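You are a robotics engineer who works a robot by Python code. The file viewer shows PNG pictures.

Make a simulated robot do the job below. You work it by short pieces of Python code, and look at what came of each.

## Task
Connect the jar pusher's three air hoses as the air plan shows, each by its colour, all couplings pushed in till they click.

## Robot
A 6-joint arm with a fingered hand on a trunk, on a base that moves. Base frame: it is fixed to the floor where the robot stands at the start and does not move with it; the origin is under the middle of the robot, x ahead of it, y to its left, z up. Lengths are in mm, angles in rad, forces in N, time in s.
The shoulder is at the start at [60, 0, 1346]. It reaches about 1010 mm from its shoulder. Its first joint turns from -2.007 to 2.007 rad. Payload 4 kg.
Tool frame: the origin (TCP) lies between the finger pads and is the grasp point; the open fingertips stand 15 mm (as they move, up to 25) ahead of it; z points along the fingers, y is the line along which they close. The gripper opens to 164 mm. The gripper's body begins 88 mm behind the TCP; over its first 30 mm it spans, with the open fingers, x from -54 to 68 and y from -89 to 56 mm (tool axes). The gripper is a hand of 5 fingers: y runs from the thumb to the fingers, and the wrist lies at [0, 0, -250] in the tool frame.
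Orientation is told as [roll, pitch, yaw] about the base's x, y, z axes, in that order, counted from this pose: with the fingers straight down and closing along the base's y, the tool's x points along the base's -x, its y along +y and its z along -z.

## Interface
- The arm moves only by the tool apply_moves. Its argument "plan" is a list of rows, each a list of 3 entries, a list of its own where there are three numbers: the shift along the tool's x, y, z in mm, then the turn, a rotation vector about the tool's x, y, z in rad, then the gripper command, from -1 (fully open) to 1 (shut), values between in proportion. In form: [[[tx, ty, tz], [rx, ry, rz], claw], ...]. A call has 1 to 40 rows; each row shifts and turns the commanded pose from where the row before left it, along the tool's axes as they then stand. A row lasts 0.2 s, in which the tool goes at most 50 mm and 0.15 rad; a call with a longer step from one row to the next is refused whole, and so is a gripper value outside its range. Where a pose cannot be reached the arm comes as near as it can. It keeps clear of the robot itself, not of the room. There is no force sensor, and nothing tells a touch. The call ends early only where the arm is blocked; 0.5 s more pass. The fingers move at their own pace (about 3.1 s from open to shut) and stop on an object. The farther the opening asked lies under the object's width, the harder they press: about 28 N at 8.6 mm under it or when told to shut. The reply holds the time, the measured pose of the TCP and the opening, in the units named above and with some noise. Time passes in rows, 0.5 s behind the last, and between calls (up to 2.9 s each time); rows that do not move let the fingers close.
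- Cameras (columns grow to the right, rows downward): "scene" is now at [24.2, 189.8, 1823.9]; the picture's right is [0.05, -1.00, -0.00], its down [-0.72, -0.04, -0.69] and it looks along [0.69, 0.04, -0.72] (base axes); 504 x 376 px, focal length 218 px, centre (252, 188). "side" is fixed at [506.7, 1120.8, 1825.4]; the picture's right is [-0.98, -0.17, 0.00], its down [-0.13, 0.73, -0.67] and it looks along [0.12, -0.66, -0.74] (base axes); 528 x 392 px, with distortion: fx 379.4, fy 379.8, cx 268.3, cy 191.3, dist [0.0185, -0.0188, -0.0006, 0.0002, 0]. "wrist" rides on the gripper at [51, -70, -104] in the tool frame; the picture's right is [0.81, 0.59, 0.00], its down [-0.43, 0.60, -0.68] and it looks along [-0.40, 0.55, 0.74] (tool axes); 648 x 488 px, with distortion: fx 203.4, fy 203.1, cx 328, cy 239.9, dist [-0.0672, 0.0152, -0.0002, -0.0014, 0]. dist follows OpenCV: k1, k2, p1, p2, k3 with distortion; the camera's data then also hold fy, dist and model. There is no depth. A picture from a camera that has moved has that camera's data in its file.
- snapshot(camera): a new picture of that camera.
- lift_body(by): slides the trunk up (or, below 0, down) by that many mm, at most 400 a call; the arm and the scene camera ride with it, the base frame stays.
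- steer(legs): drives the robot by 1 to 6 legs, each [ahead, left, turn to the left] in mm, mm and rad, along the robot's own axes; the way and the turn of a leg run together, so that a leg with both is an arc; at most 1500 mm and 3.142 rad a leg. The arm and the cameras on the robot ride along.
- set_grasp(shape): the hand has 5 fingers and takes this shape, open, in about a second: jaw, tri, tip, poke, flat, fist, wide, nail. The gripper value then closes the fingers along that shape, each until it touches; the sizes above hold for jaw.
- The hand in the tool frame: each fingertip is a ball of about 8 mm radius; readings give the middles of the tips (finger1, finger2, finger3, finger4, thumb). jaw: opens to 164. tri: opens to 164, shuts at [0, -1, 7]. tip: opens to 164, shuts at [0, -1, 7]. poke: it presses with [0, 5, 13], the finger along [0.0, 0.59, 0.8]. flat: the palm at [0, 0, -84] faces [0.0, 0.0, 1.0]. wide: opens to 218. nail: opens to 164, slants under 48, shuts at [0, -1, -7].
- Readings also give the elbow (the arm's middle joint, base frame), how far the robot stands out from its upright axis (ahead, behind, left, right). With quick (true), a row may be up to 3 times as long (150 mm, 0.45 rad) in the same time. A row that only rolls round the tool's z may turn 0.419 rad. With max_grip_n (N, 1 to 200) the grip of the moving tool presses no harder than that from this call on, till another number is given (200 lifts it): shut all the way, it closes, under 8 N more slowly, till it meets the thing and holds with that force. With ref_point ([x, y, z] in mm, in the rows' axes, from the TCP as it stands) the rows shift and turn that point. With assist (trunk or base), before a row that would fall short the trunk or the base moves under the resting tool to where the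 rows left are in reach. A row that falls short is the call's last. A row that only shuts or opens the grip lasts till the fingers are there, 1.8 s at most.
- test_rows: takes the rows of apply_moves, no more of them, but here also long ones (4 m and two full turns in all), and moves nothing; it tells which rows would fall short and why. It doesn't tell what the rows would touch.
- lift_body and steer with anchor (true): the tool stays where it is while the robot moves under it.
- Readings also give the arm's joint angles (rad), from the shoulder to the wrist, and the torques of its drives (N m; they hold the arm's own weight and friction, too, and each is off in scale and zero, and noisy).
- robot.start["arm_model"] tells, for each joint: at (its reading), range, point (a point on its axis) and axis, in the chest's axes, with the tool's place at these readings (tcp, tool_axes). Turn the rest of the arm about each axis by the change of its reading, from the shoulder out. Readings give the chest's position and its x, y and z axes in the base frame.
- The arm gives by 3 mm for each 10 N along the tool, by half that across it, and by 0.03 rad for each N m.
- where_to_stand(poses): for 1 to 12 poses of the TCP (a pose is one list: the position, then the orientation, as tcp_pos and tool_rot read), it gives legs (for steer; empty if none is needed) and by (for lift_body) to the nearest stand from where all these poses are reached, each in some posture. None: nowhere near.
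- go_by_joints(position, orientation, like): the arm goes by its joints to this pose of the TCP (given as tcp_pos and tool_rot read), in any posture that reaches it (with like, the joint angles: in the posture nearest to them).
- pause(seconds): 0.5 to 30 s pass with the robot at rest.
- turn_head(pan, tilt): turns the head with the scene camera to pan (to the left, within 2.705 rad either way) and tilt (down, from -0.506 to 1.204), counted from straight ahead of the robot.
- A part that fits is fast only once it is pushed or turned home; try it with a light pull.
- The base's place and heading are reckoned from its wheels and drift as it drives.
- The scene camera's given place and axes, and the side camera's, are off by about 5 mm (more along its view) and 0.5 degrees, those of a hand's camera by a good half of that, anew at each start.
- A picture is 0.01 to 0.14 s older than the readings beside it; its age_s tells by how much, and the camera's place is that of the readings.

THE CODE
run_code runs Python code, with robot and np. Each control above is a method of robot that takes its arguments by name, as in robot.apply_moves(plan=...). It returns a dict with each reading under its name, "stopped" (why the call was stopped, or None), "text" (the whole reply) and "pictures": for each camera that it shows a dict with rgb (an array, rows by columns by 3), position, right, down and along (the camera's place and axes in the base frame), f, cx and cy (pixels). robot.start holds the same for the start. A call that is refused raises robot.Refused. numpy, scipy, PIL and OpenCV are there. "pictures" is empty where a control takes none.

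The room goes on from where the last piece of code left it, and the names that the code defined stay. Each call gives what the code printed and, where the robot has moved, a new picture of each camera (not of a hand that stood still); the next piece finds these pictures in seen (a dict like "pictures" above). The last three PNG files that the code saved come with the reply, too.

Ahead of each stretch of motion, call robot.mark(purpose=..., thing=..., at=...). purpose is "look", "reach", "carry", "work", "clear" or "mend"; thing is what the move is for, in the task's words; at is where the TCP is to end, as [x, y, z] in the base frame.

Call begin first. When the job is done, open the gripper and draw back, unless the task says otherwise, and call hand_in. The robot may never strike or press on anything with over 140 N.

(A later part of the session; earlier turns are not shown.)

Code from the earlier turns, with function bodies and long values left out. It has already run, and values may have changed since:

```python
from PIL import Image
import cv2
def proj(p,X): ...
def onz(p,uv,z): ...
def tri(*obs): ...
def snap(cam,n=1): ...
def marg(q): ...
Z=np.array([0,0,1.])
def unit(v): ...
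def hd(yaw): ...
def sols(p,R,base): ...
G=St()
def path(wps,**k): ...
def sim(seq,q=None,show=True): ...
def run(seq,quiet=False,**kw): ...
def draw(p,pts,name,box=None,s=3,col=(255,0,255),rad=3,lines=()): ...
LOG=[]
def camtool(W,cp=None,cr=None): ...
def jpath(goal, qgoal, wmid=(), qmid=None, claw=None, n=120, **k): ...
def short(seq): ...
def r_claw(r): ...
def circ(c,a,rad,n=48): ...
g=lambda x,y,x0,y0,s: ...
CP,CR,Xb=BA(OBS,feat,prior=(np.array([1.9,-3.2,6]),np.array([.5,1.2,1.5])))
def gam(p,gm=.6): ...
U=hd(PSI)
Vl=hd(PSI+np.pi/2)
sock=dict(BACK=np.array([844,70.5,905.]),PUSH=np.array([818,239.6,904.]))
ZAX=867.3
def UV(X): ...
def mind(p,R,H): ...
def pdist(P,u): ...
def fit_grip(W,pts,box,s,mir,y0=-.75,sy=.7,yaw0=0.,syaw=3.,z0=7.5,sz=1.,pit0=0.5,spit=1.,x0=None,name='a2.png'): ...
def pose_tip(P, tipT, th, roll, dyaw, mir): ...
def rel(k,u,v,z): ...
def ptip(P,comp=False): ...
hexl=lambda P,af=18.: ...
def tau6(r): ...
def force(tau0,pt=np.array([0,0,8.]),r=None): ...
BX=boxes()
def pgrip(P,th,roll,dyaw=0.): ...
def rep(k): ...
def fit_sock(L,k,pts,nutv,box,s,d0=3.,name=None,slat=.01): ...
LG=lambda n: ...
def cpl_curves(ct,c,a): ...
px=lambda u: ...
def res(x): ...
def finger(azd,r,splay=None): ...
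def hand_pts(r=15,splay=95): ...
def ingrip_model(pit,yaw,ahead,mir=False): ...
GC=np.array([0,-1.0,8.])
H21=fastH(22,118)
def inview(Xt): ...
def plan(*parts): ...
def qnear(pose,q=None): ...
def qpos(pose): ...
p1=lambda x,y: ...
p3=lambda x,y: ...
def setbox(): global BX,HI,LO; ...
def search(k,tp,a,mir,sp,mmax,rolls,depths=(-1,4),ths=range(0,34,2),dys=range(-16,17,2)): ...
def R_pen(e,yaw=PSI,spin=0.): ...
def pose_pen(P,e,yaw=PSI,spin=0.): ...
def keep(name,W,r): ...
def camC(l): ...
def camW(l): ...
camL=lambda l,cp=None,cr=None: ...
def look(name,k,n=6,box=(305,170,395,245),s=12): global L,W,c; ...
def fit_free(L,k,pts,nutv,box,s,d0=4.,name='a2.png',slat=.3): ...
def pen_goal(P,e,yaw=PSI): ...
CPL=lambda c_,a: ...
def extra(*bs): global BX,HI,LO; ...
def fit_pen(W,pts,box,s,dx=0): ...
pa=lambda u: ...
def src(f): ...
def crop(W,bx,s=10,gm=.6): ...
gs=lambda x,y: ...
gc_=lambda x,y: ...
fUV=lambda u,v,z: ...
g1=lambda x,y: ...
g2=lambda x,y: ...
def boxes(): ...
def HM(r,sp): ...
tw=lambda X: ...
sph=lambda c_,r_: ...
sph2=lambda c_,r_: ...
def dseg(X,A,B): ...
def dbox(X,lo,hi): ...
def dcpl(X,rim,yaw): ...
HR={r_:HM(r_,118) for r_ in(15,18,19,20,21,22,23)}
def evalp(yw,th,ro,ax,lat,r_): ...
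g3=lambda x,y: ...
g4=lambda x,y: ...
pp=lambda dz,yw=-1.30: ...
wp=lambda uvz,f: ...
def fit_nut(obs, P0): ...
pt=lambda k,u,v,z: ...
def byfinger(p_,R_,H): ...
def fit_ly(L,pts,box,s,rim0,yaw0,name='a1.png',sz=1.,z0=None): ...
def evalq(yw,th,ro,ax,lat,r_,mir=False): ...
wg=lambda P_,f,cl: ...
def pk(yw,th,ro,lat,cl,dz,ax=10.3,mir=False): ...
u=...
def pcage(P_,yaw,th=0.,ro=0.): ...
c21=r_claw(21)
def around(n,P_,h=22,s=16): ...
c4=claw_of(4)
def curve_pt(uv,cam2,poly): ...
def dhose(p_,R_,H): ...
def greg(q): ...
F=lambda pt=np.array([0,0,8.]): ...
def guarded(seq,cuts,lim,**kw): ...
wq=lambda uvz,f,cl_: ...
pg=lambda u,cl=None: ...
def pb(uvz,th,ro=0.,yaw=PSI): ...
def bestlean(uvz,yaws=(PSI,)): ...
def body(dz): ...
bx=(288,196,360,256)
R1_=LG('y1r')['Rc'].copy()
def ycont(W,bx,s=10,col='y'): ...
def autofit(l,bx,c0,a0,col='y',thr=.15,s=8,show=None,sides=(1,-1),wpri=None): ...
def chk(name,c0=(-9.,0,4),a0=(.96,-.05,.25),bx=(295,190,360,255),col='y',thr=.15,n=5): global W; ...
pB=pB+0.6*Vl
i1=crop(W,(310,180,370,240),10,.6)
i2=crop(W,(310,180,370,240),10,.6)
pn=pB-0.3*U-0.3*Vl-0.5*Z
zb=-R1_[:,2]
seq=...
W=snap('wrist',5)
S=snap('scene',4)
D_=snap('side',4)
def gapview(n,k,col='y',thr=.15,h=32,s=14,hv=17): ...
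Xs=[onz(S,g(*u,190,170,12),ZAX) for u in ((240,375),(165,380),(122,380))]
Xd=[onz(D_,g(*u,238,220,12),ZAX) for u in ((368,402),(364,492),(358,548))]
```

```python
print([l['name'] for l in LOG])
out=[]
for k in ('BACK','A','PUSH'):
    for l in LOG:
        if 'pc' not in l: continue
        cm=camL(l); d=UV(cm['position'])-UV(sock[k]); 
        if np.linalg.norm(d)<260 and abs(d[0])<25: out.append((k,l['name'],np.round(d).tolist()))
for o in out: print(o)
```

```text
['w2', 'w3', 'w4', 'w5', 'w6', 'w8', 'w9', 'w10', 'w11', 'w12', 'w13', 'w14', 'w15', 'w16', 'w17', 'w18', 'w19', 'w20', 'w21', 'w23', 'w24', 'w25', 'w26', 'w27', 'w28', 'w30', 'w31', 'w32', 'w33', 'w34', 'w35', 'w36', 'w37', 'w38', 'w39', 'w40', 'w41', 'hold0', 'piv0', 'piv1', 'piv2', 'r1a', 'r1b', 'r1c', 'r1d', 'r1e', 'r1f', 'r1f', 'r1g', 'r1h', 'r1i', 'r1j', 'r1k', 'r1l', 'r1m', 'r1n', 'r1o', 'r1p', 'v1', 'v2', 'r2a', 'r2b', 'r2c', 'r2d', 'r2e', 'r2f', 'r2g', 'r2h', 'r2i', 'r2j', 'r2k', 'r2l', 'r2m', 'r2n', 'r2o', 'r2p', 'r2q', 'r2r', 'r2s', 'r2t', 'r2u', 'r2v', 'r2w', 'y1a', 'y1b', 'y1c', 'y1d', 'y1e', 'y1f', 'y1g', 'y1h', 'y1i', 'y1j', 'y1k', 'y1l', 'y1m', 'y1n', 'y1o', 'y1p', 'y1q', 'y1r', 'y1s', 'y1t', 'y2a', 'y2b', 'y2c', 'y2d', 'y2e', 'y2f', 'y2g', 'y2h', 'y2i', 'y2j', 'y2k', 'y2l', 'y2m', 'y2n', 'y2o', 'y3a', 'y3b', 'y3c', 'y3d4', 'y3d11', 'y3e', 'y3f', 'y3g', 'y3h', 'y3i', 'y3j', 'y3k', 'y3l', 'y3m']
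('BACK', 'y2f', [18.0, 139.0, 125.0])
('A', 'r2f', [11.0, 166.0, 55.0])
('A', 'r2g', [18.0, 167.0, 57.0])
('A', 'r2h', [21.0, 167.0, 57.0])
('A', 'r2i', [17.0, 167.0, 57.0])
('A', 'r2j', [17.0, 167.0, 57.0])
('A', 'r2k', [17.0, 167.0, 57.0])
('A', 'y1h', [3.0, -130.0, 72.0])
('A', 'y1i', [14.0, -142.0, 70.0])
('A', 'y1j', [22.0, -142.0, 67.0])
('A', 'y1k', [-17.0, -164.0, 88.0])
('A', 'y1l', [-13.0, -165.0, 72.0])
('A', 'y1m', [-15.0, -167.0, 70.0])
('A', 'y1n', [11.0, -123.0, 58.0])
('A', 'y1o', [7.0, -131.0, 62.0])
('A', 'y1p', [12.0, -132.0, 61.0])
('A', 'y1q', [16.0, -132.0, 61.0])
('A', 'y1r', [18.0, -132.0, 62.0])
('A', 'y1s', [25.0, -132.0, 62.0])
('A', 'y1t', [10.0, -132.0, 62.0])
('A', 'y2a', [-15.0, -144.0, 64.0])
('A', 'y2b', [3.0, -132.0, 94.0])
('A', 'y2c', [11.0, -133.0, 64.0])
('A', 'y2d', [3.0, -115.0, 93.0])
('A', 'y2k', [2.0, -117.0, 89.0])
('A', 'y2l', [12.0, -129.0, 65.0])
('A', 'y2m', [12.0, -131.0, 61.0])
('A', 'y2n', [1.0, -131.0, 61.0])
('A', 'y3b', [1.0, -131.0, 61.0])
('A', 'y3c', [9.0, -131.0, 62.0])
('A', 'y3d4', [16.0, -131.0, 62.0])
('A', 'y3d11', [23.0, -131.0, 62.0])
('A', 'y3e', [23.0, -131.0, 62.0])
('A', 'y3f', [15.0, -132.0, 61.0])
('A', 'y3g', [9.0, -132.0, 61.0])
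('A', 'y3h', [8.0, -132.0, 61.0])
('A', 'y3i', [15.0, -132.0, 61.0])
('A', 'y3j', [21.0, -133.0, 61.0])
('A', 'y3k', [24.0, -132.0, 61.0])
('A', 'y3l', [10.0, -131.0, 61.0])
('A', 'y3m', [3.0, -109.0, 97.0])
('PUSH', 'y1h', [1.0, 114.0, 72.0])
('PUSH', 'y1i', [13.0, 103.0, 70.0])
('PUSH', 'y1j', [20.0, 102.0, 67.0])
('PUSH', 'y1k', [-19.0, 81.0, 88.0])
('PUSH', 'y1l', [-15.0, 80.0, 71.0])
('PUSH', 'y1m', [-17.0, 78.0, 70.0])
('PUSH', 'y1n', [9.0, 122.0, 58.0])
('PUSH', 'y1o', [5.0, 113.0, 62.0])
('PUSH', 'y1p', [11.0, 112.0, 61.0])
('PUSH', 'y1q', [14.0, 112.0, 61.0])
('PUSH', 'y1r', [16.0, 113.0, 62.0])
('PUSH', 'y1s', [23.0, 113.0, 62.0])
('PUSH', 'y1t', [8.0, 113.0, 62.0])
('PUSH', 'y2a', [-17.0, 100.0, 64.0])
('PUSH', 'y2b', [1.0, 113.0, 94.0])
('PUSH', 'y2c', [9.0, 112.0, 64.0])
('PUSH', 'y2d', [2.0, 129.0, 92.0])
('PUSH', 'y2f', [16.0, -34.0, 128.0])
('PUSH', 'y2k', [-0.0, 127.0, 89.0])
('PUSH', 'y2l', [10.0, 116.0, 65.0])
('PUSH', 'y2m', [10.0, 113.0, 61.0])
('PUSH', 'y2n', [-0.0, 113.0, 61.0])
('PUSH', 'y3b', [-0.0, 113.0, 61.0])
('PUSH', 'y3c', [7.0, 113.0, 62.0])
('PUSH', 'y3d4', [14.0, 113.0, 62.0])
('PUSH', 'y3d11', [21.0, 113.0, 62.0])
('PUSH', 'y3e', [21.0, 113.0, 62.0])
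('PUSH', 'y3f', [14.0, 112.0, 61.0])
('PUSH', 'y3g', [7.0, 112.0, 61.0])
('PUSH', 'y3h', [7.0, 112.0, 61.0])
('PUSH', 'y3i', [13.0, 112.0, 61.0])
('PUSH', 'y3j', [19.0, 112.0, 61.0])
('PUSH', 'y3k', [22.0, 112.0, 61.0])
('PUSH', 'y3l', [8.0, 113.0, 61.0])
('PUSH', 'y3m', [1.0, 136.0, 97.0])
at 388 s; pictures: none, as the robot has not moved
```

```python
items=[('y1t','PUSH'),('y2a','PUSH'),('y2b','PUSH'),('y2c','PUSH'),('y2d','PUSH'),('y3m','PUSH'),('y2f','BACK'),('r2u','A'),('r2v','A'),('r2w','A'),('r1o','BACK'),('r1p','BACK')]
ims=[]
for n,k in items:
    im=around(n,sock[k]-3*U,16,12).copy(); cv2.putText(im,n+' '+k,(5,20),cv2.FONT_HERSHEY_SIMPLEX,.7,(0,255,255),2); ims.append(im)
Image.fromarray(np.vstack([np.hstack(ims[:4]),np.hstack(ims[4:8]),np.hstack(ims[8:])])).save('a1.png')
```

```text
at 388 s; pictures: a1.png
```

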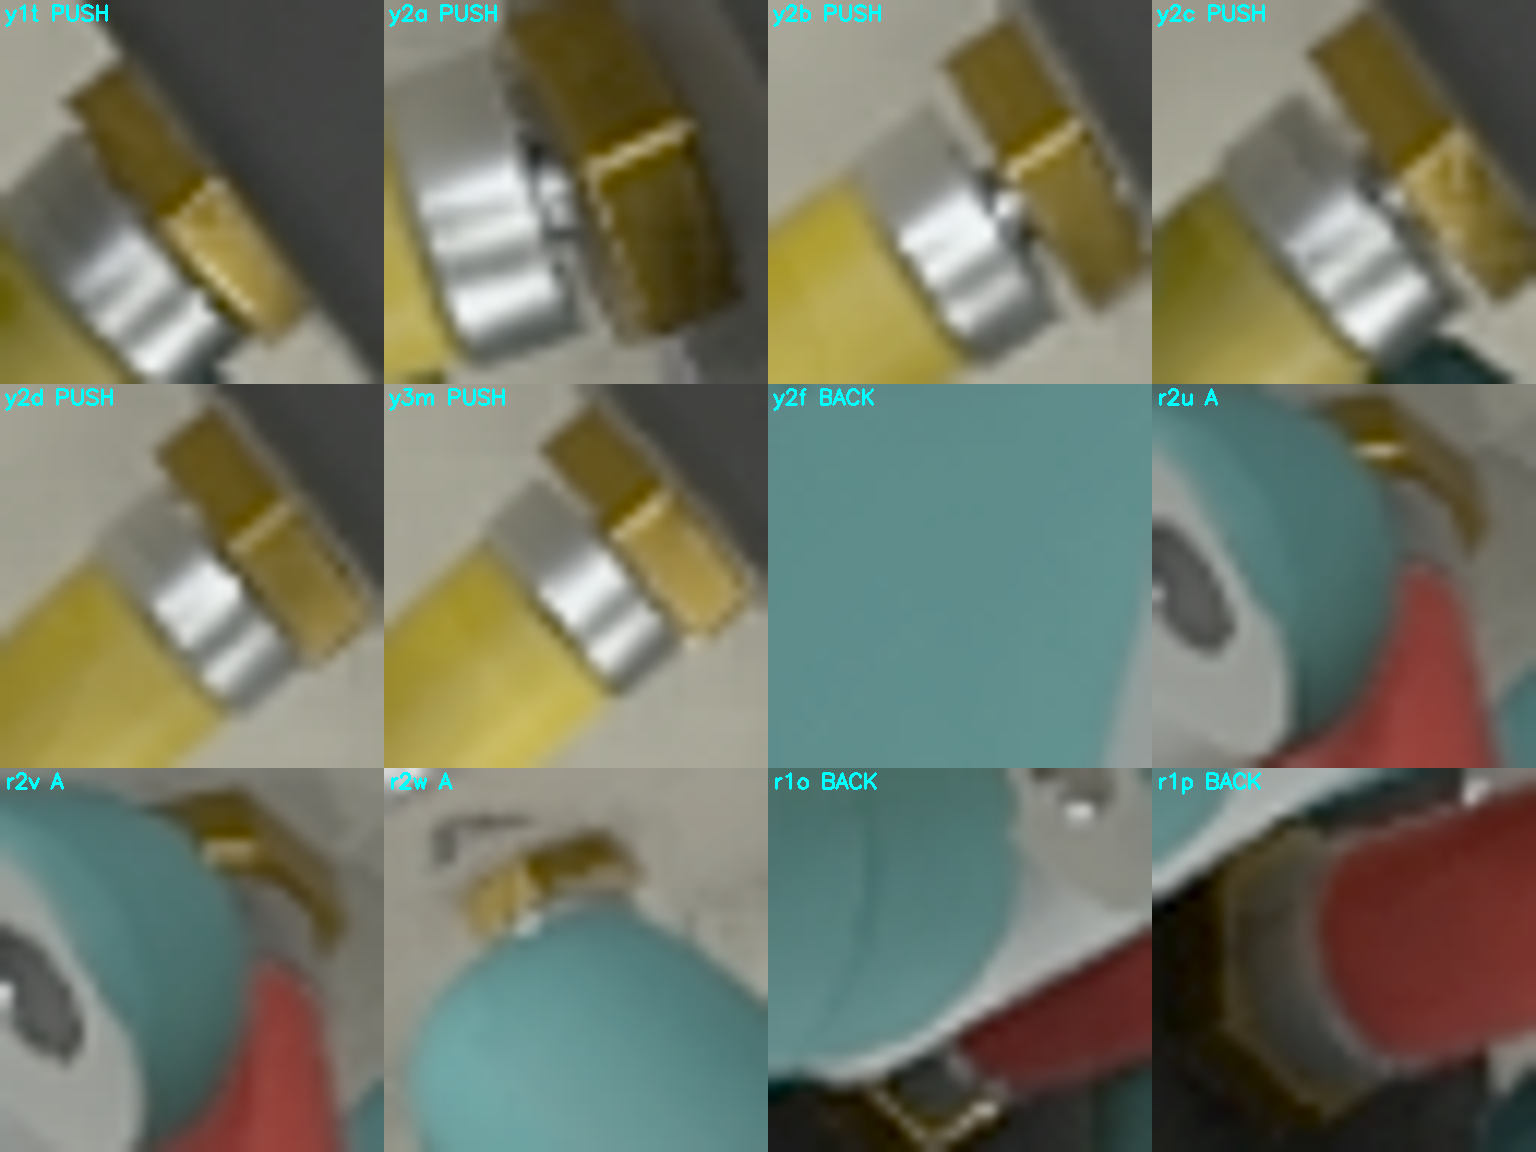

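```python
from scipy.ndimage import map_coordinates
def gapmm(n,k,col='y',show=False):
    l=LG(n); cm=camtool(l['W'],l['p']+l['R']@CP,l['R']@CR); P=sock[k].copy(); im=l['W']['rgb'].astype(float)
    Y=(im[...,0]-im[...,2]); Cc=Y if col=='y' else (im[...,0]-im[...,1] if col=='r' else im[...,2]-im[...,0])
    d=cm['position']-P; e=unit(d-U*(d@U)); t=np.cross(U,e)
    smp=lambda I,X:map_coordinates(I,proj(cm,X)[:,::-1].T,order=1)
    # centre the nut sideways
    ts=np.arange(-16,16,.1); best=None
    for du in np.arange(-3,7,.5):
        pr=smp(Y,P+du*U+np.outer(ts,t)); w=np.clip(pr-np.percentile(pr,10)-10,0,25)
        if best is None or w.sum()>best[0]: best=(w.sum(),(w*ts).sum()/w.sum())
    P=P+best[1]*t; us=np.arange(-16,7,.05); out=[]
    for a in (-3,-1.5,0,1.5,3):
        ps=smp(Cc,P+a*t+np.sqrt(6.7**2-a*a)*e+np.outer(us,U)); pn=smp(Y,P+a*t+(np.sqrt(8.5**2-a*a))*e+np.outer(us,U))
        lo=np.argmin(np.where((us>-9)&(us<2),np.convolve(ps,np.ones(30)/30,'same'),1e9)); hi=ps[:40].mean(); i=np.where(ps[:lo]>(hi+ps[lo])/2)[0][-1]
        lo2=i+40+np.argmin(pn[i+40:i+110]); top=pn[lo2:lo2+130].max(); j=lo2+np.where(pn[lo2:]>(top+pn[lo2])/2)[0][0]; out.append(us[j]-us[i])
    return np.round(np.median(out),2),np.round(out,1)
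for n in ['y1s','y1t','y2b','y2c','y2d','y3j','y3k','y3l','y3m']:
    try: print(n,gapmm(n,'PUSH'))
    except Exception as e: print(n,e)
```

```text
y1s (np.float64(6.1), array([6.1, 6.1, 6.1, 6. , 6.2]))
y1t (np.float64(6.4), array([3. , 5.8, 6.5, 6.4, 6.5]))
y2b (np.float64(7.6), array([7.7, 7.5, 7.6, 7.7, 7.6]))
y2c (np.float64(7.35), array([7.1, 7.4, 7.6, 7.5, 7.4]))
y2d (np.float64(6.5), array([6.5, 6.4, 6.5, 6.6, 6.5]))
y3j (np.float64(6.35), array([5.9, 6.4, 6.5, 6.4, 6.4]))
y3k (np.float64(6.3), array([6. , 6.3, 6.4, 6.3, 6.3]))
y3l (np.float64(6.15), array([5.6, 6.1, 6.2, 6.2, 6.3]))
y3m (np.float64(6.3), array([6.4, 6.3, 6.2, 6.3, 6.4]))
at 388 s; pictures: none, as the robot has not moved
```

```python
tn=np.array([27.0,-4.,12.9]); an=unit(np.array([.965,-.095,.245])); Mx=np.array([-1,1,1.])
for sp in (94,100):
    print(sp,'B mir',search('B',tn*Mx,an*Mx,True,sp,4.5,range(-60,-20,4),depths=(-1,4,10)))
    print(sp,'B nrm',search('B',tn,an,False,sp,4.5,range(-60,61,6),depths=(-1,4,10)))
for b in BX: print(b[0],np.round(b[1]),np.round(b[2]))
rn=fUV(689.5,409,ZAX); yn=1.67
goal=pk(yn,5,0,0,r_claw(23),40,ax=9.5,mir=True); print(sols(*goal[:2],G.cp))
```

```text
94 B mir (-2.6, 'f4/valve', 'th', 14, 'ro', -44, 'dy', -2, 'mis', 3.5)
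94 B nrm (-8.6, 'f1/valve', 'th', 12, 'ro', 24, 'dy', -8, 'mis', 3.2)
100 B mir (2.4, 'f3/valve', 'th', 10, 'ro', -40, 'dy', -4, 'mis', 4.5)
100 B nrm (-3.2, 'f1/valve', 'th', 18, 'ro', 30, 'dy', -4, 'mis', 4.1)
BACKcap [847. -91. 861.] [899. -41. 944.]
PUSHcap [849.  82. 861.] [901. 132. 942.]
rod [849. -66. 932.] [853. 107. 937.]
rod2 [892. -66. 932.] [896. 107. 937.]
tube [850. -66. 895.] [896. 107. 915.]
tube [856. -66. 887.] [890. 107. 923.]
tube [864. -66. 882.] [882. 107. 928.]
prod [ 868. -140.  900.] [878. -66. 910.]
valve [848. 269. 861.] [897. 435. 942.]
sol [855. 304. 942.] [891. 400. 977.]
reg [850. 579. 861.] [902. 745. 992.]
knob [859. 687. 992.] [ 893.  721. 1021.]
gauge [840. 681. 956.] [850. 727. 972.]
gauge [840. 684. 950.] [850. 724. 978.]
gauge [840. 690. 944.] [850. 718. 984.]
gauge [840. 696. 942.] [850. 712. 988.]
knob [859. 603. 992.] [ 893.  637. 1021.]
gauge [840. 597. 956.] [850. 643. 972.]
gauge [840. 600. 950.] [850. 640. 978.]
gauge [840. 606. 944.] [850. 634. 984.]
gauge [840. 612. 942.] [850. 628. 988.]
table [  300. -2000.   761.] [1200. 2000.  861.]
wall [ 1050. -2000.     0.] [1500 2000 3000]
paddle [ 848. -164.  887.] [ 912 -140  923]
cplBACK [806. -72. 899.] [842. -60. 911.]
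cplA [807. 346. 897.] [843. 358. 909.]
cplPUSH [808. 101. 897.] [844. 113. 909.]
[array([-0.86,  0.47,  2.13,  0.14,  0.49, -2.5 ]), array([-0.86,  0.47,  2.13, -3.01, -0.49,  0.64])]
at 388 s; pictures: none, as the robot has not moved
```

```python
qg=sols(*goal[:2],G.cp)[0]
wr0=G.pc-250*G.Rc[:,2]; wr1=goal[0]-250*goal[1][:,2]
wm=[wr0+0.25*(wr1-wr0)+75*Z-15*U, wr0+0.7*(wr1-wr0)+60*Z]
seq=jpath(goal,qg,wmid=wm,claw=r_claw(23),v=40,w=.145,ramp=3); Q=sim(seq); print(short(seq))
print(HR.keys()); H=HR[23] if 23 in HR else H21
ms=[mind(p,R,H) for p,R,c in seq]; print([int(m[0]) for m in ms],min(ms))
print([np.round(UV(p)).astype(int).tolist() for p,R,c in seq[::4]])
```

```text
rows 36 end q [-0.86  0.46  2.13  0.14  0.49 -2.5 ] min margins [1.1  0.58 0.36 1.87 0.65 0.25] max step [0.02 0.03 0.01 0.04 0.01 0.17]
every row is in reach
dict_keys([15, 18, 19, 20, 21, 22, 23, 24])
[18, 20, 23, 27, 24, 10, 7, 11, 24, 42, 55, 63, 62, 61, 62, 64, 62, 57, 56, 59, 63, 43, 24, 16, 12, 8, 4, 12, 30, 38, 57, 57, 50, 44, 40, 39] (np.float64(4.9024082137084815), 'f4/sol')
[[812, 132, 946], [803, 155, 968], [795, 188, 986], [784, 224, 992], [769, 263, 986], [757, 312, 979], [742, 354, 971], [722, 387, 953], [698, 411, 927]]
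at 388 s; pictures: scene, wrist, side
```

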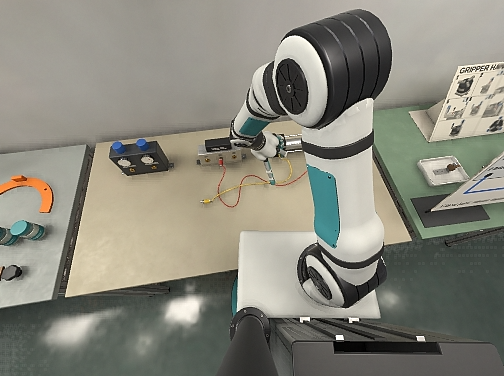

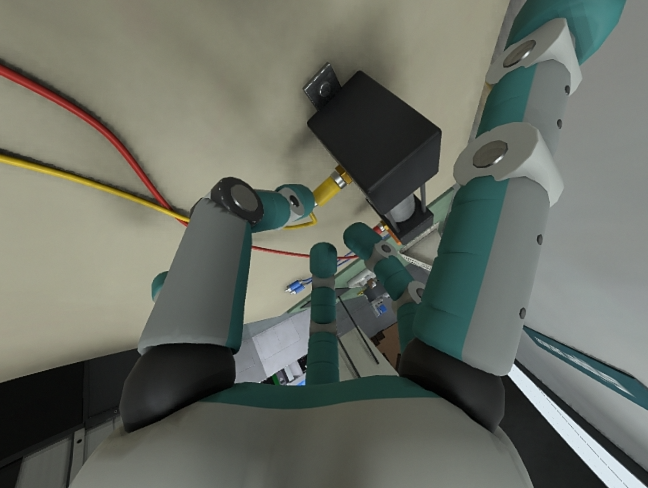

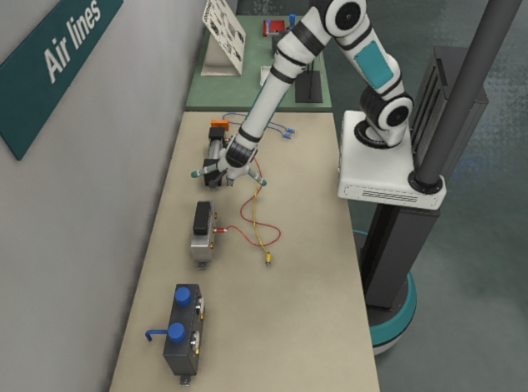

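```python
best=None
for h1,b1,h2,b2 in [(100,25,90,20),(110,30,100,25),(100,40,85,35)]:
    wm=[wr0+0.18*(wr1-wr0)+h1*Z-b1*U, wr0+0.72*(wr1-wr0)+h2*Z-b2*U]
    s_=jpath(goal,qg,wmid=wm,claw=r_claw(23),v=40,w=.145,ramp=3); Q=sim(s_)
    ms=[mind(p,R,H) for p,R,c in s_]; m=min(x[0] for x in ms[2:]); print(m,[int(x[0]) for x in ms])
    if min(marg(q).min() for q in Q)>.12 and m>22 and best is None: best=s_
seq=best; print(short(seq))
robot.mark(purpose='reach',thing='yellow hose, free coupling',at=pk(yn,5,0,0,0,-3,ax=9.5,mir=True)[0].tolist())
run(seq)
W=snap('wrist',1); W=snap('wrist',6); keep('y4a',W,G.r)
u=np.round(proj(camL(LOG[-1]),rn+11*hd(yn))).astype(int); bx=(u[0]-40,u[1]-40,u[0]+40,u[1]+40); print(bx)
Image.fromarray(crop(W,bx,12,.7)).save('a1.png')
```

```text
rows 35 end q [-0.86  0.46  2.13  0.14  0.49 -2.5 ] min margins [1.1  0.51 0.34 1.87 0.65 0.25] max step [0.02 0.04 0.01 0.04 0.01 0.18]
10.149600118839388 [18, 20, 25, 32, 29, 25, 17, 10, 25, 45, 65, 81, 77, 75, 74, 75, 72, 72, 75, 81, 70, 57, 54, 51, 47, 41, 40, 50, 61, 70, 70, 58, 48, 42, 39]
rows 35 end q [-0.86  0.46  2.13  0.14  0.49 -2.5 ] min margins [1.1  0.47 0.33 1.87 0.65 0.25] max step [0.03 0.04 0.01 0.04 0.01 0.18]
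12.506370922978999 [18, 21, 26, 34, 33, 30, 17, 12, 27, 46, 66, 86, 82, 79, 78, 79, 77, 77, 81, 86, 79, 69, 66, 63, 58, 52, 49, 57, 67, 74, 73, 60, 49, 42, 39]
rows 36 end q [-0.86  0.46  2.13  0.14  0.49 -2.5 ] min margins [1.09 0.47 0.29 1.87 0.65 0.25] max step [0.02 0.04 0.01 0.04 0.01 0.17]
16.871333827282765 [18, 21, 26, 33, 29, 23, 20, 16, 31, 50, 71, 87, 86, 85, 87, 89, 89, 87, 89, 93, 90, 71, 57, 53, 49, 45, 42, 43, 56, 64, 76, 68, 57, 48, 42, 39]
Traceback (most recent call last):
  File "code272", line 7, in <module>
    seq=best; print(short(seq))
                    ~~~~~^^^^^
  File "code24", line 3, in short
    t=robot.test_rows(plan=rows_of(seq))['text']; return t.split('\n')[0][:200]
                           ~~~~~~~^^^^^
  File "code12", line 31, in rows_of
    for P_,R_,c_ in seq:
                    ^^^
TypeError: 'NoneType' object is not iterable
at 388 s; pictures: none, as the robot has not moved
```

```python
print([(int(m[0]),m[1]) for m in ms[:10]])
for f1,h1,b1,h2,b2 in [(.1,100,45,85,35),(.08,110,55,85,30),(.05,90,50,85,30)]:
    wm=[wr0+f1*(wr1-wr0)+h1*Z-b1*U, wr0+0.72*(wr1-wr0)+h2*Z-b2*U]
    s_=jpath(goal,qg,wmid=wm,claw=r_claw(23),v=40,w=.145,ramp=3); Q=sim(s_)
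    ms=[mind(p,R,H) for p,R,c in s_]; m=min(x[0] for x in ms[2:]); print(m,[int(x[0]) for x in ms],min(ms[2:]))
    if best is None and m>22: best=s_
```

```text
[(18, 'f2/PUSHcap'), (21, 'f2/PUSHcap'), (26, 'f2/PUSHcap'), (33, 'f2/PUSHcap'), (29, 'f1/valve'), (23, 'f1/valve'), (20, 'f1/sol'), (16, 'f1/sol'), (31, 'f1/sol'), (50, 'f1/sol')]
rows 36 end q [-0.86  0.46  2.13  0.14  0.49 -2.5 ] min margins [1.09 0.46 0.27 1.87 0.65 0.25] max step [0.03 0.04 0.01 0.04 0.01 0.17]
20.002448108389157 [18, 21, 26, 33, 30, 24, 22, 20, 33, 53, 74, 91, 92, 92, 93, 96, 96, 92, 92, 95, 93, 72, 58, 53, 50, 46, 43, 44, 56, 65, 76, 69, 57, 48, 42, 39] (np.float64(20.002448108389157), 'f1/sol')
rows 35 end q [-0.86  0.46  2.13  0.14  0.49 -2.5 ] min margins [1.1  0.43 0.26 1.87 0.65 0.25] max step [0.03 0.04 0.02 0.04 0.01 0.18]
21.84221794715256 [19, 22, 29, 37, 31, 28, 21, 25, 42, 63, 85, 100, 100, 101, 102, 103, 100, 95, 94, 97, 84, 65, 54, 50, 45, 41, 39, 50, 61, 71, 69, 57, 48, 42, 39] (np.float64(21.84221794715256), 'f1/sol')
rows 36 end q [-0.86  0.46  2.13  0.14  0.49 -2.5 ] min margins [1.1  0.47 0.26 1.87 0.65 0.25] max step [0.03 0.04 0.02 0.04 0.01 0.17]
17.304730847880595 [18, 22, 27, 33, 29, 19, 17, 28, 44, 63, 81, 93, 96, 96, 97, 99, 97, 94, 92, 94, 91, 69, 54, 50, 48, 45, 41, 42, 54, 63, 74, 69, 57, 48, 42, 39] (np.float64(17.304730847880595), 'f1/valve')
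at 388 s; pictures: none, as the robot has not moved
```

```python
wm=[wr0+.08*(wr1-wr0)+110*Z-55*U, wr0+0.72*(wr1-wr0)+85*Z-30*U]
seq=jpath(goal,qg,wmid=wm,claw=r_claw(23),v=40,w=.145,ramp=3); print(short(seq))
robot.mark(purpose='reach',thing='yellow hose, free coupling',at=pk(yn,5,0,0,0,-3,ax=9.5,mir=True)[0].tolist())
run(seq)
W=snap('wrist',1); W=snap('wrist',6); keep('y4a',W,G.r)
u=np.round(proj(camL(LOG[-1]),rn+11*hd(yn))).astype(int); bx=(u[0]-40,u[1]-40,u[0]+40,u[1]+40); print(bx)
Image.fromarray(crop(W,bx,12,.7)).save('a1.png')
```

```text
every row is in reach
t 395.2 p [613.1 523.6 917.5] err [-1.1  1.9  2.2] rot err mrad [-6.7 -5.7  0.6] open 30.7
 tips [[112.5, -36.4, -11.4], [13.1, 19.3, 7.2], [-13.5, 18.4, 5.4], [-113.1, -36.2, -11.6], [0.0, -23.3, 6.1]]
 q [-0.866, 0.459, 0.0, 2.124, 0.117, 0.501, -2.478] tau [0.15, -19.42, 0.77, -4.79, 0.0, -0.41, -0.19]
(np.int64(285), np.int64(154), np.int64(365), np.int64(234))
at 395 s; pictures: scene, wrist, side, a1.png
```

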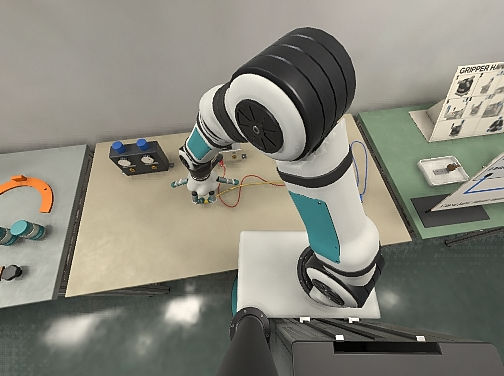

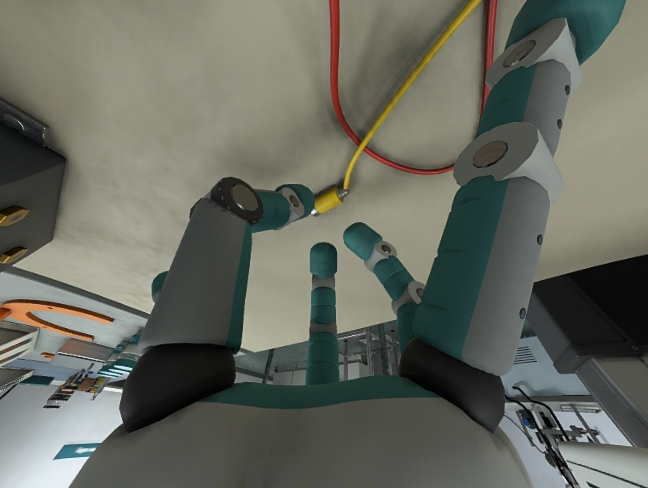

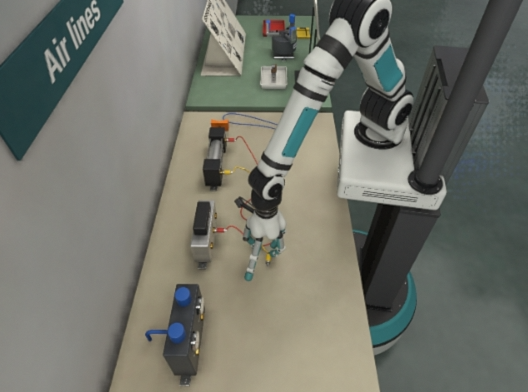

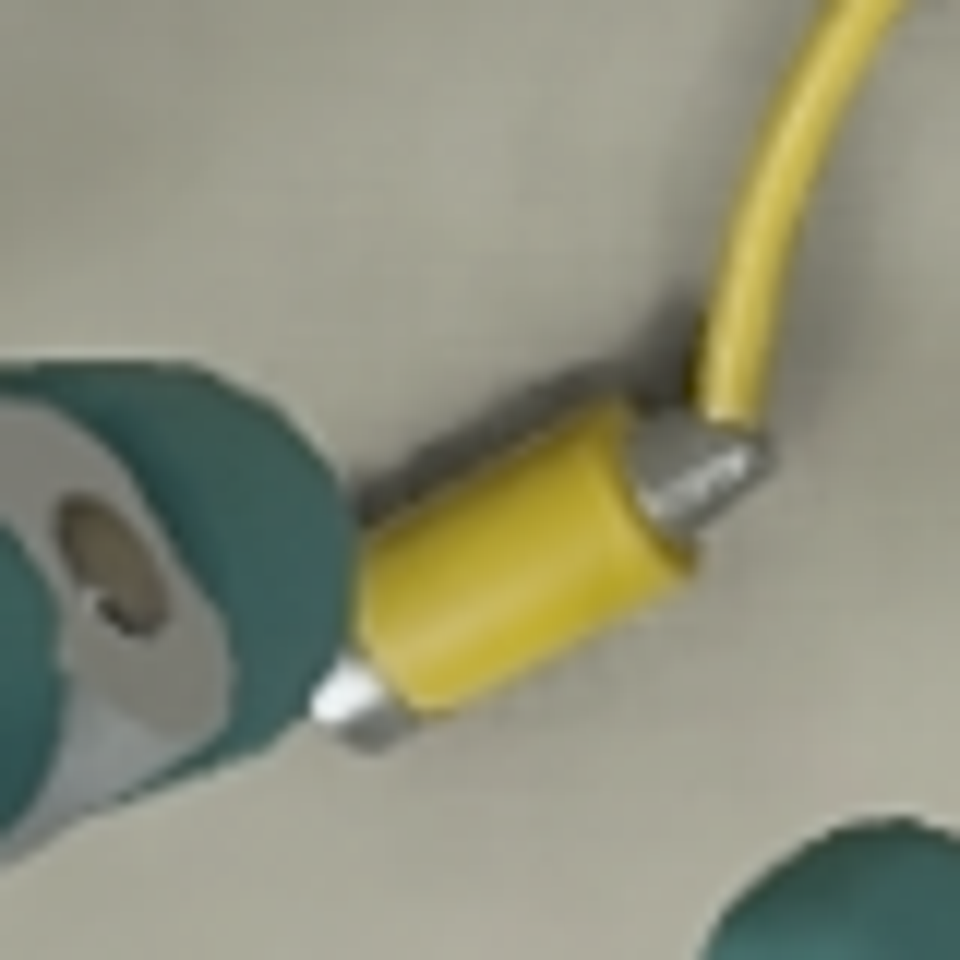

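```python
pts={'s':[(400,522),(500,462),(590,410),(480,700),(580,642),(675,588)],'front':[(365,660),(395,692),(425,712)],'rim':[(603,440),(612,495),(640,545),(680,578),(630,405),(697,560)],'collar':[(335,737),(372,752)]}
rn,yn=fit_ly(LOG[-1],pts,bx,12,rn,yn)
rn2,yn2=fit_ly(LOG[-1],pts,bx,12,rn,yn,name=None,sz=.1)
print(UV(G.pc+G.Rc@GC))
for n in ['y1k','y1l','y1m','y1n']:
    l=LG(n); print(n,UV(l['pc']+l['Rc']@GC),l['p']-l['pc'],l['tips'].tolist())
```

```text
rim [609.27 514.06 866.49] uv [682.98 411.11 866.49] yaw 1.663 cost 4.6
rim [609.72 513.75 867.29] uv [683.37 410.73 867.29] yaw 1.662 cost 5.1
[690.07 418.48 907.3 ]
y1k [798.7  113.54 881.72] [ 0.73 -0.18  1.71] [[113.0, -36.9, -10.9], [12.8, 17.8, 6.7], [-12.8, 18.6, 6.9], [-113.0, -36.9, -11.7], [0.1, -23.5, 7.5]]
y1l [801.21 113.09 864.88] [ 1.6  -1.14  3.55] [[113.0, -36.9, -10.9], [12.8, 17.8, 6.7], [-12.7, 18.2, 6.1], [-113.0, -36.9, -11.7], [0.1, -23.5, 7.5]]
y1m [802.77 110.33 863.7 ] [ 0.78 -0.05  3.23] [[90.8, -30.0, 5.3], [6.5, 11.5, 4.2], [-8.3, 12.4, 3.6], [-98.6, -32.1, 1.0], [-0.2, -13.5, 3.8]]
y1n [812.22 113.65 903.99] [-0.61 -1.41  1.7 ] [[89.9, -28.7, 5.4], [7.0, 11.5, 5.4], [-8.0, 13.2, 4.5], [-90.1, -28.6, 4.6], [0.1, -13.7, 4.7]]
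at 395 s; pictures: a1.png
```

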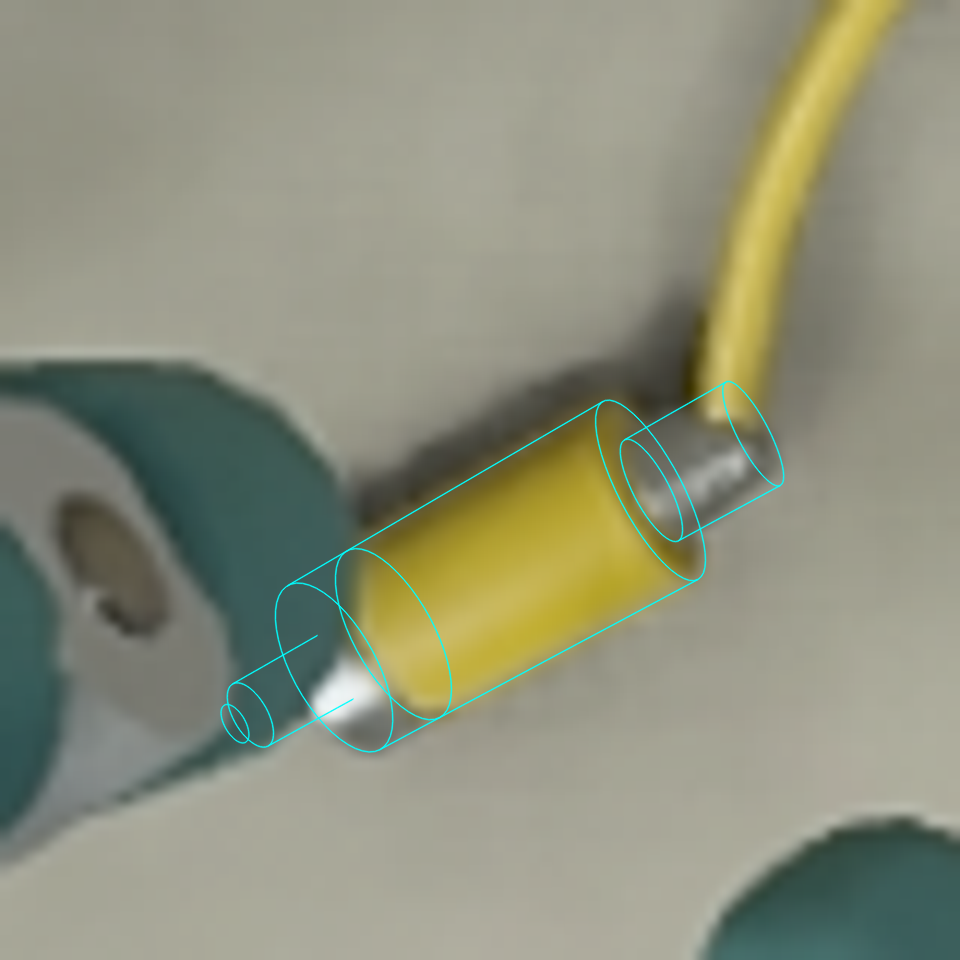

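```python
AX=9.3
run(path([pk(yn,5,0,0,r_claw(23),14,ax=AX,mir=True)],v=12,ramp=2))
W=snap('wrist',1); W=snap('wrist',6); keep('y4b',W,G.r)
u=np.round(proj(camL(LOG[-1]),rn+11*hd(yn))).astype(int); bx=(int(u[0]-40),int(u[1]-40),int(u[0]+40),int(u[1]+40)); print(bx)
Image.fromarray(crop(W,bx,12,.7)).save('a1.png')
draw(gam(camL(LOG[-1]),.7),[],'a2.png',bx,12,lines=list(cpl_curves(camL(LOG[-1]),rn,hd(yn)).values()),col=(0,255,255))
```

```text
t 396.6 p [607.9 524.4 891.8] err [0.4 1.9 3.3] rot err mrad [ 2.9 -1.7 -3.2] open 30.7
 tips [[112.5, -36.4, -11.4], [13.1, 19.3, 7.2], [-13.5, 18.4, 5.4], [-113.1, -36.2, -11.6], [0.0, -23.3, 6.1]]
 q [-0.874, 0.513, 0.0, 2.135, 0.145, 0.433, -2.489] tau [0.13, -18.76, 0.89, -4.79, 0.06, -0.3, -0.14]
(282, 175, 362, 255)
at 397 s; pictures: scene, wrist, side, a1.png, a2.png
```

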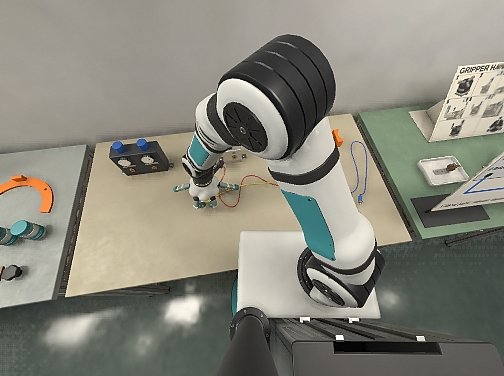

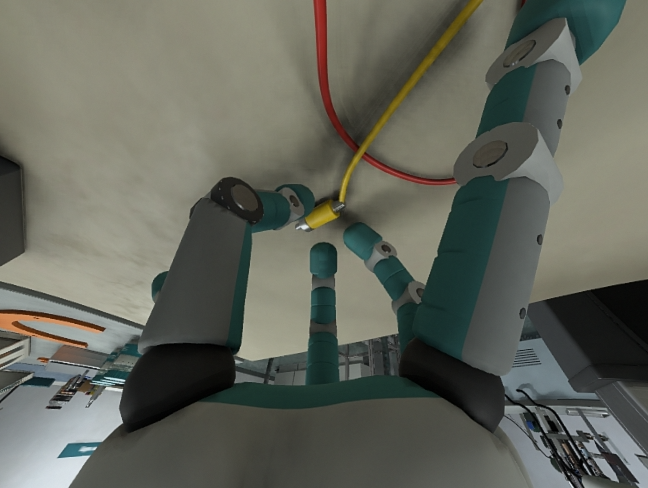

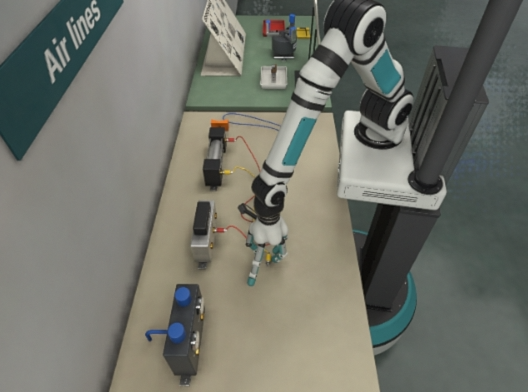

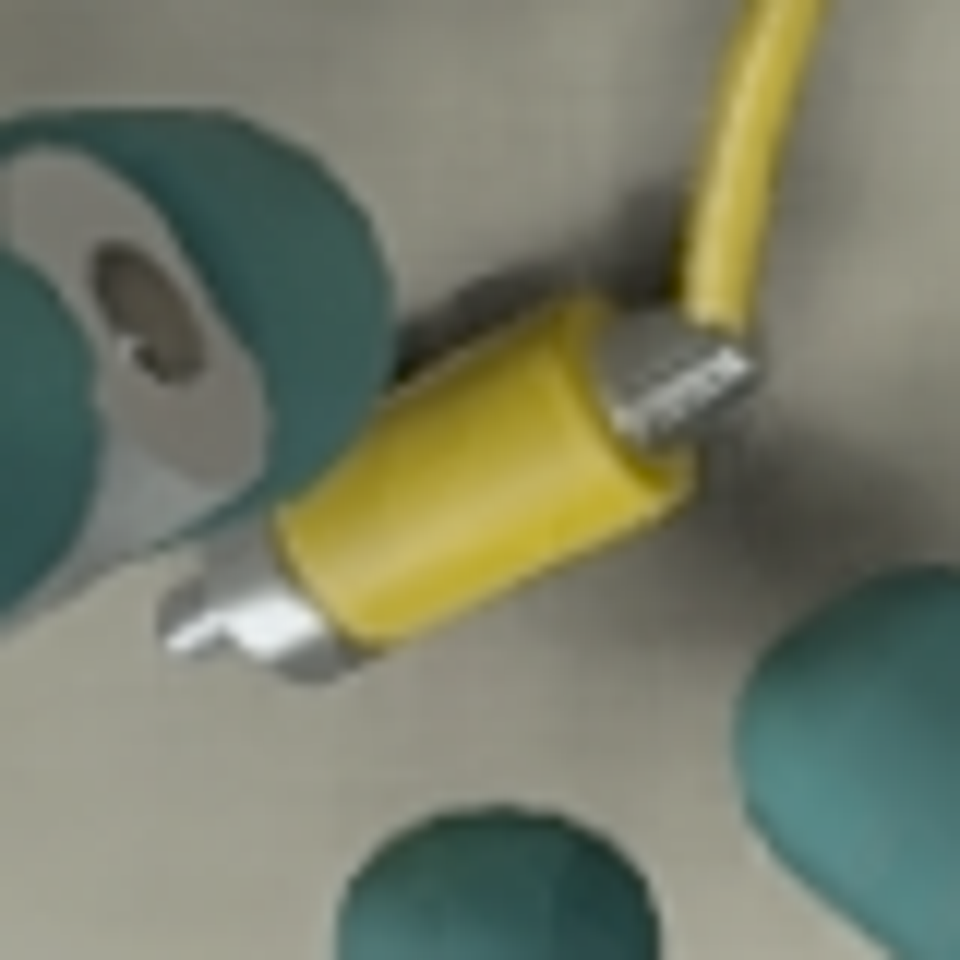

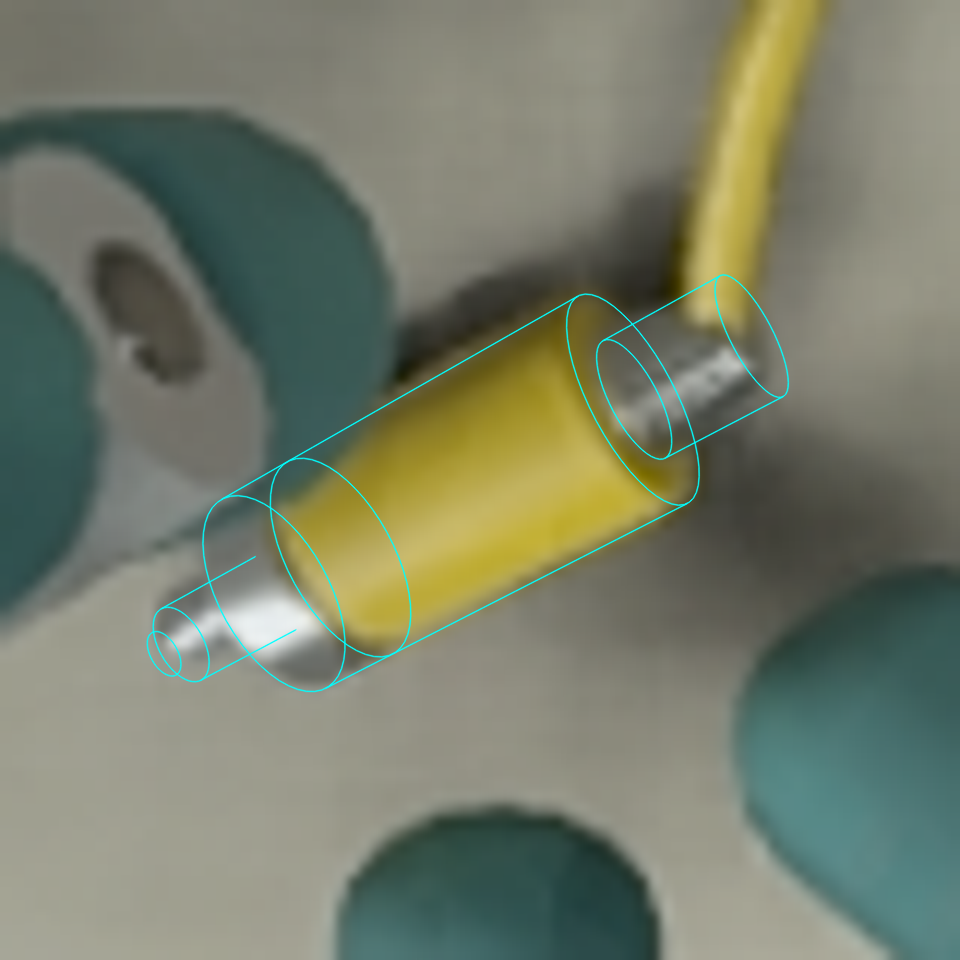

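```python
pts={'s':[(420,385),(500,338),(560,304),(420,636),(540,578),(660,518)],'front':[(277,530),(290,575),(320,615),(360,645)],'rim':[(563,345),(578,410),(612,470),(655,503),(600,300),(695,475)],'collar':[(203,560),(270,668),(315,684)],'n':[(175,590),(200,652)],'tip0':[(157,622)]}
rn,yn=fit_ly(LOG[-1],pts,bx,12,rn,yn,name=None)
rn[2]=ZAX
run(path([pk(yn,5,0,0,r_claw(23),-3.6,ax=AX,mir=True)],v=7,ramp=2))
W=snap('wrist',1); W=snap('wrist',6); keep('y4c',W,G.r); print(F())
bx=(280,190,360,270); Image.fromarray(crop(W,bx,12,.7)).save('a1.png')
c_,a_,im=autofit(LOG[-1],bx,np.array([9.3,-1,6]),unit(np.array([-1,0,.087]))); print(c_,a_)
c_,a_,im2=autofit(LG('y1l'),bx,np.array([-10,-1,6]),unit(np.array([1,0,.087]))); print(c_,a_)
Image.fromarray(np.hstack([im,im2])).save('a2.png')
```

```text
rim [608.44 514.82 865.26] uv [682.28 411.99 865.26] yaw 1.640 cost 10.7
t 397.9 p [605.4 525.  877.2] err [-1.4  1.7  5.5] rot err mrad [-4.5  2.7  4. ] open 31.0
 tips [[112.5, -36.4, -11.4], [13.3, 18.1, 6.1], [-13.5, 18.4, 5.4], [-113.1, -36.2, -11.6], [0.0, -23.3, 6.1]]
 q [-0.878, 0.557, 0.0, 2.121, 0.15, 0.408, -2.475] tau [0.74, -17.32, 0.72, -4.8, -0.13, -0.58, -0.21]
[ 1.8   0.19 -5.02]
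[ 18.91 -11.28  -8.93] [-0.98  0.05  0.21]
[-2.53 -2.36 -2.74] [ 0.98 -0.18 -0.04]
at 398 s; pictures: scene, wrist, side, a1.png, a2.png
```

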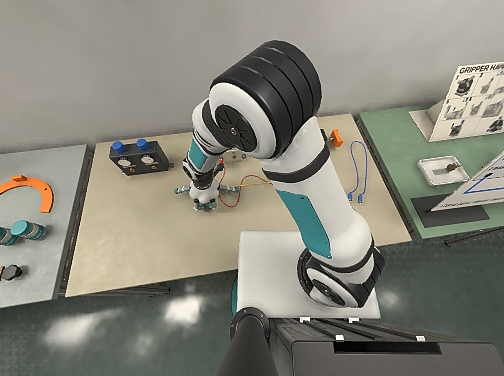

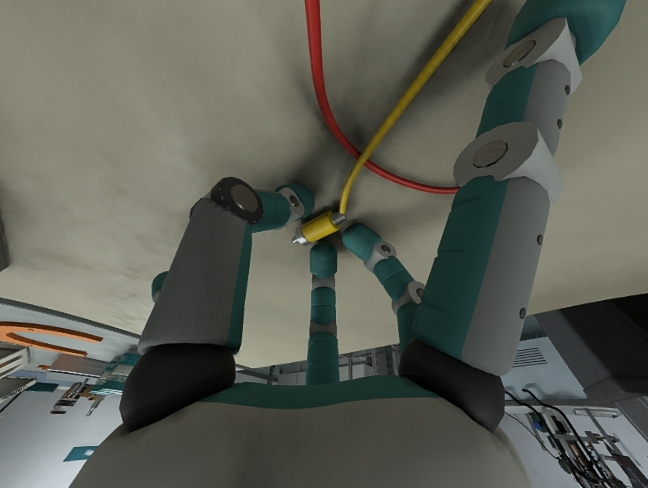

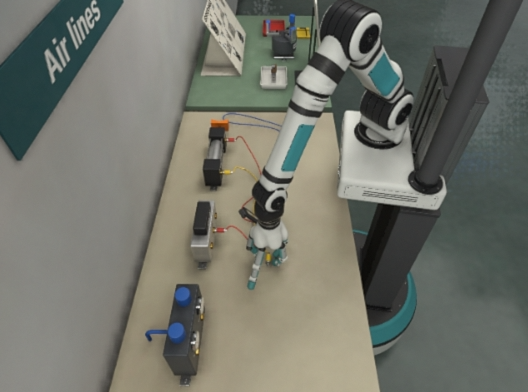

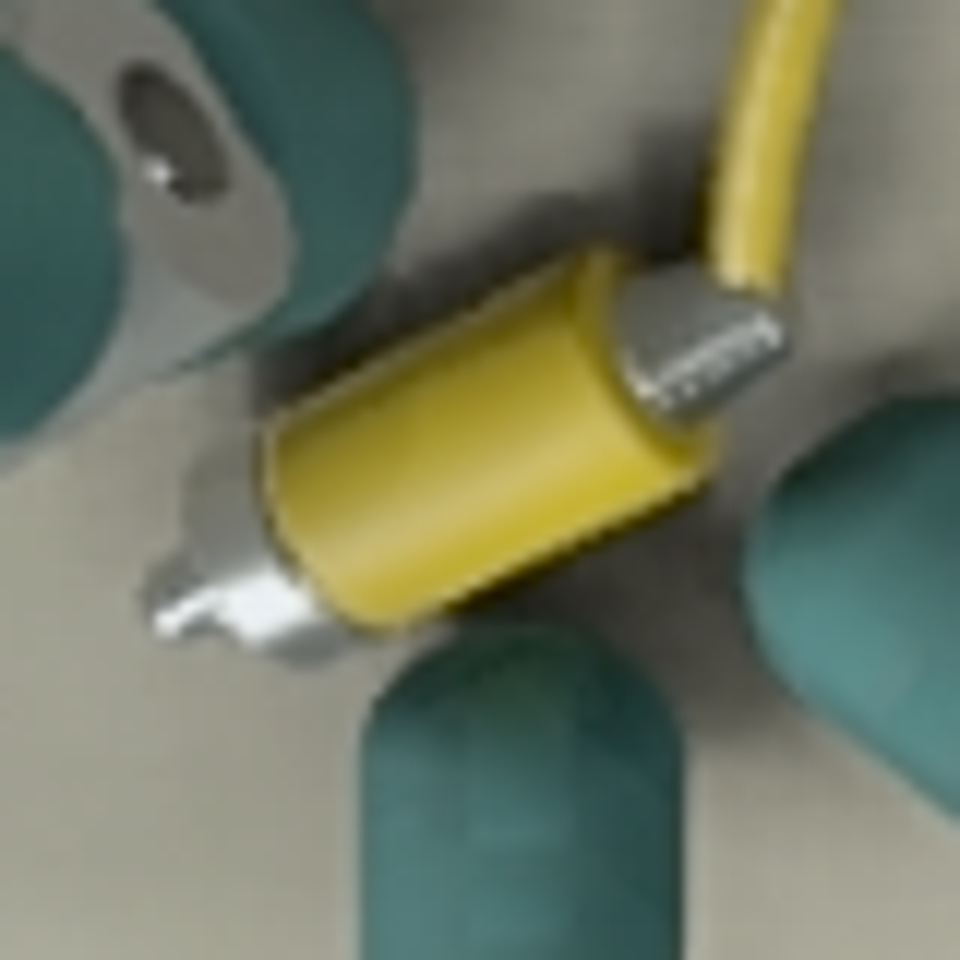

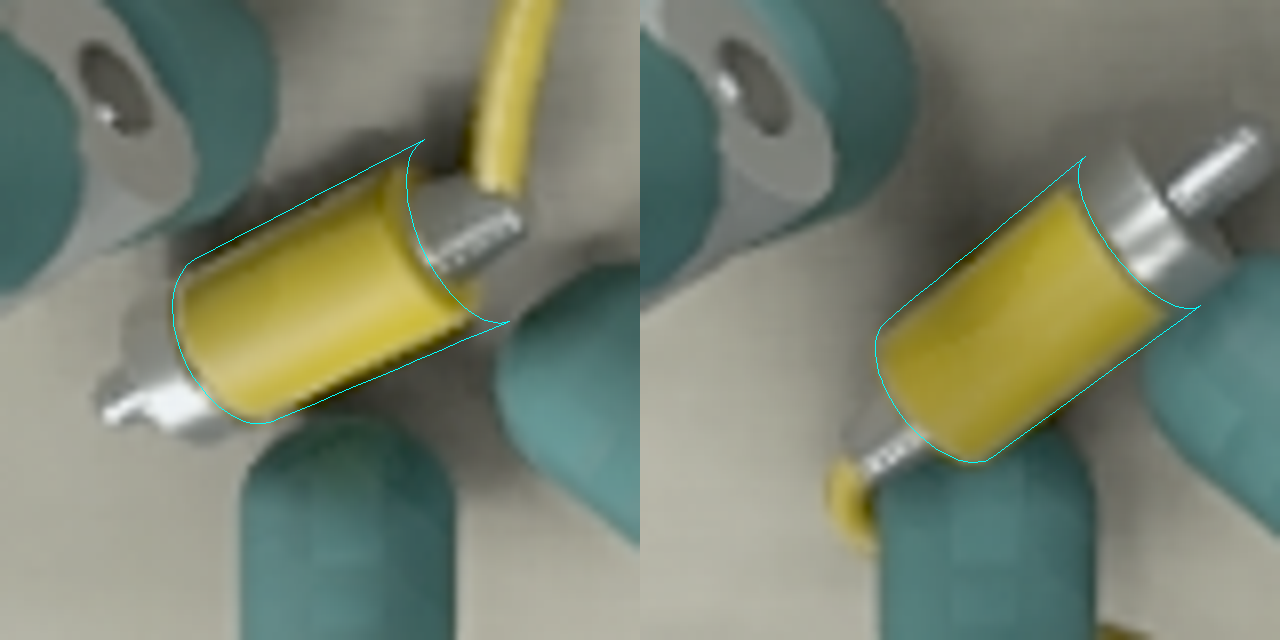

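```python
pts={'s':[(310,395),(440,328),(570,258),(420,620),(560,545),(680,482)],'front':[(263,450),(272,520),(310,585),(355,625)],'rim':[(575,300),(588,360),(622,425),(670,470),(610,250),(712,450)],'collar':[(183,500),(200,575),(265,652),(310,665)],'n':[(165,560),(185,638)],'tip0':[(141,592)]}
t_,a_=fit_grip(W,pts,bx,12,True,sy=6,syaw=10,sz=3,pit0=5,spit=1.)
pts1={'s':[(1.5*(900-640),1.5*325),(1.5*(1050-640),1.5*198),(1.5*(1020-640),1.5*438),(1.5*(1150-640),1.5*335)],'front':[(1.5*(1073-640),1.5*190),(1.5*(1108-640),1.5*255),(1.5*(1160-640),1.5*308)],'rim':[(1.5*(880-640),1.5*360),(1.5*(915-640),1.5*425),(1.5*(965-640),1.5*460)],'collar':[(1.5*(1130-640),1.5*145),(1.5*(1232-640),1.5*265)],'tip0':[(1.5*(1245-640),1.5*120),(1.5*(1272-640),1.5*160)]}
t1,a1=fit_grip(LG('y1l')['W'],pts1,bx,12,False,sy=6,syaw=10,sz=3,pit0=5,spit=1.,name='a1.png')
```

```text
rim [ 9.56 -1.48  7.71] pitch 5.3 yaw 0.4 tip [-26.98  -1.26  11.13] rms px 0.32
rim [-8.87  4.64  6.45] pitch 5.3 yaw -6.4 tip [27.44  0.57  9.84] rms px 0.32
at 398 s; pictures: a2.png, a1.png
```

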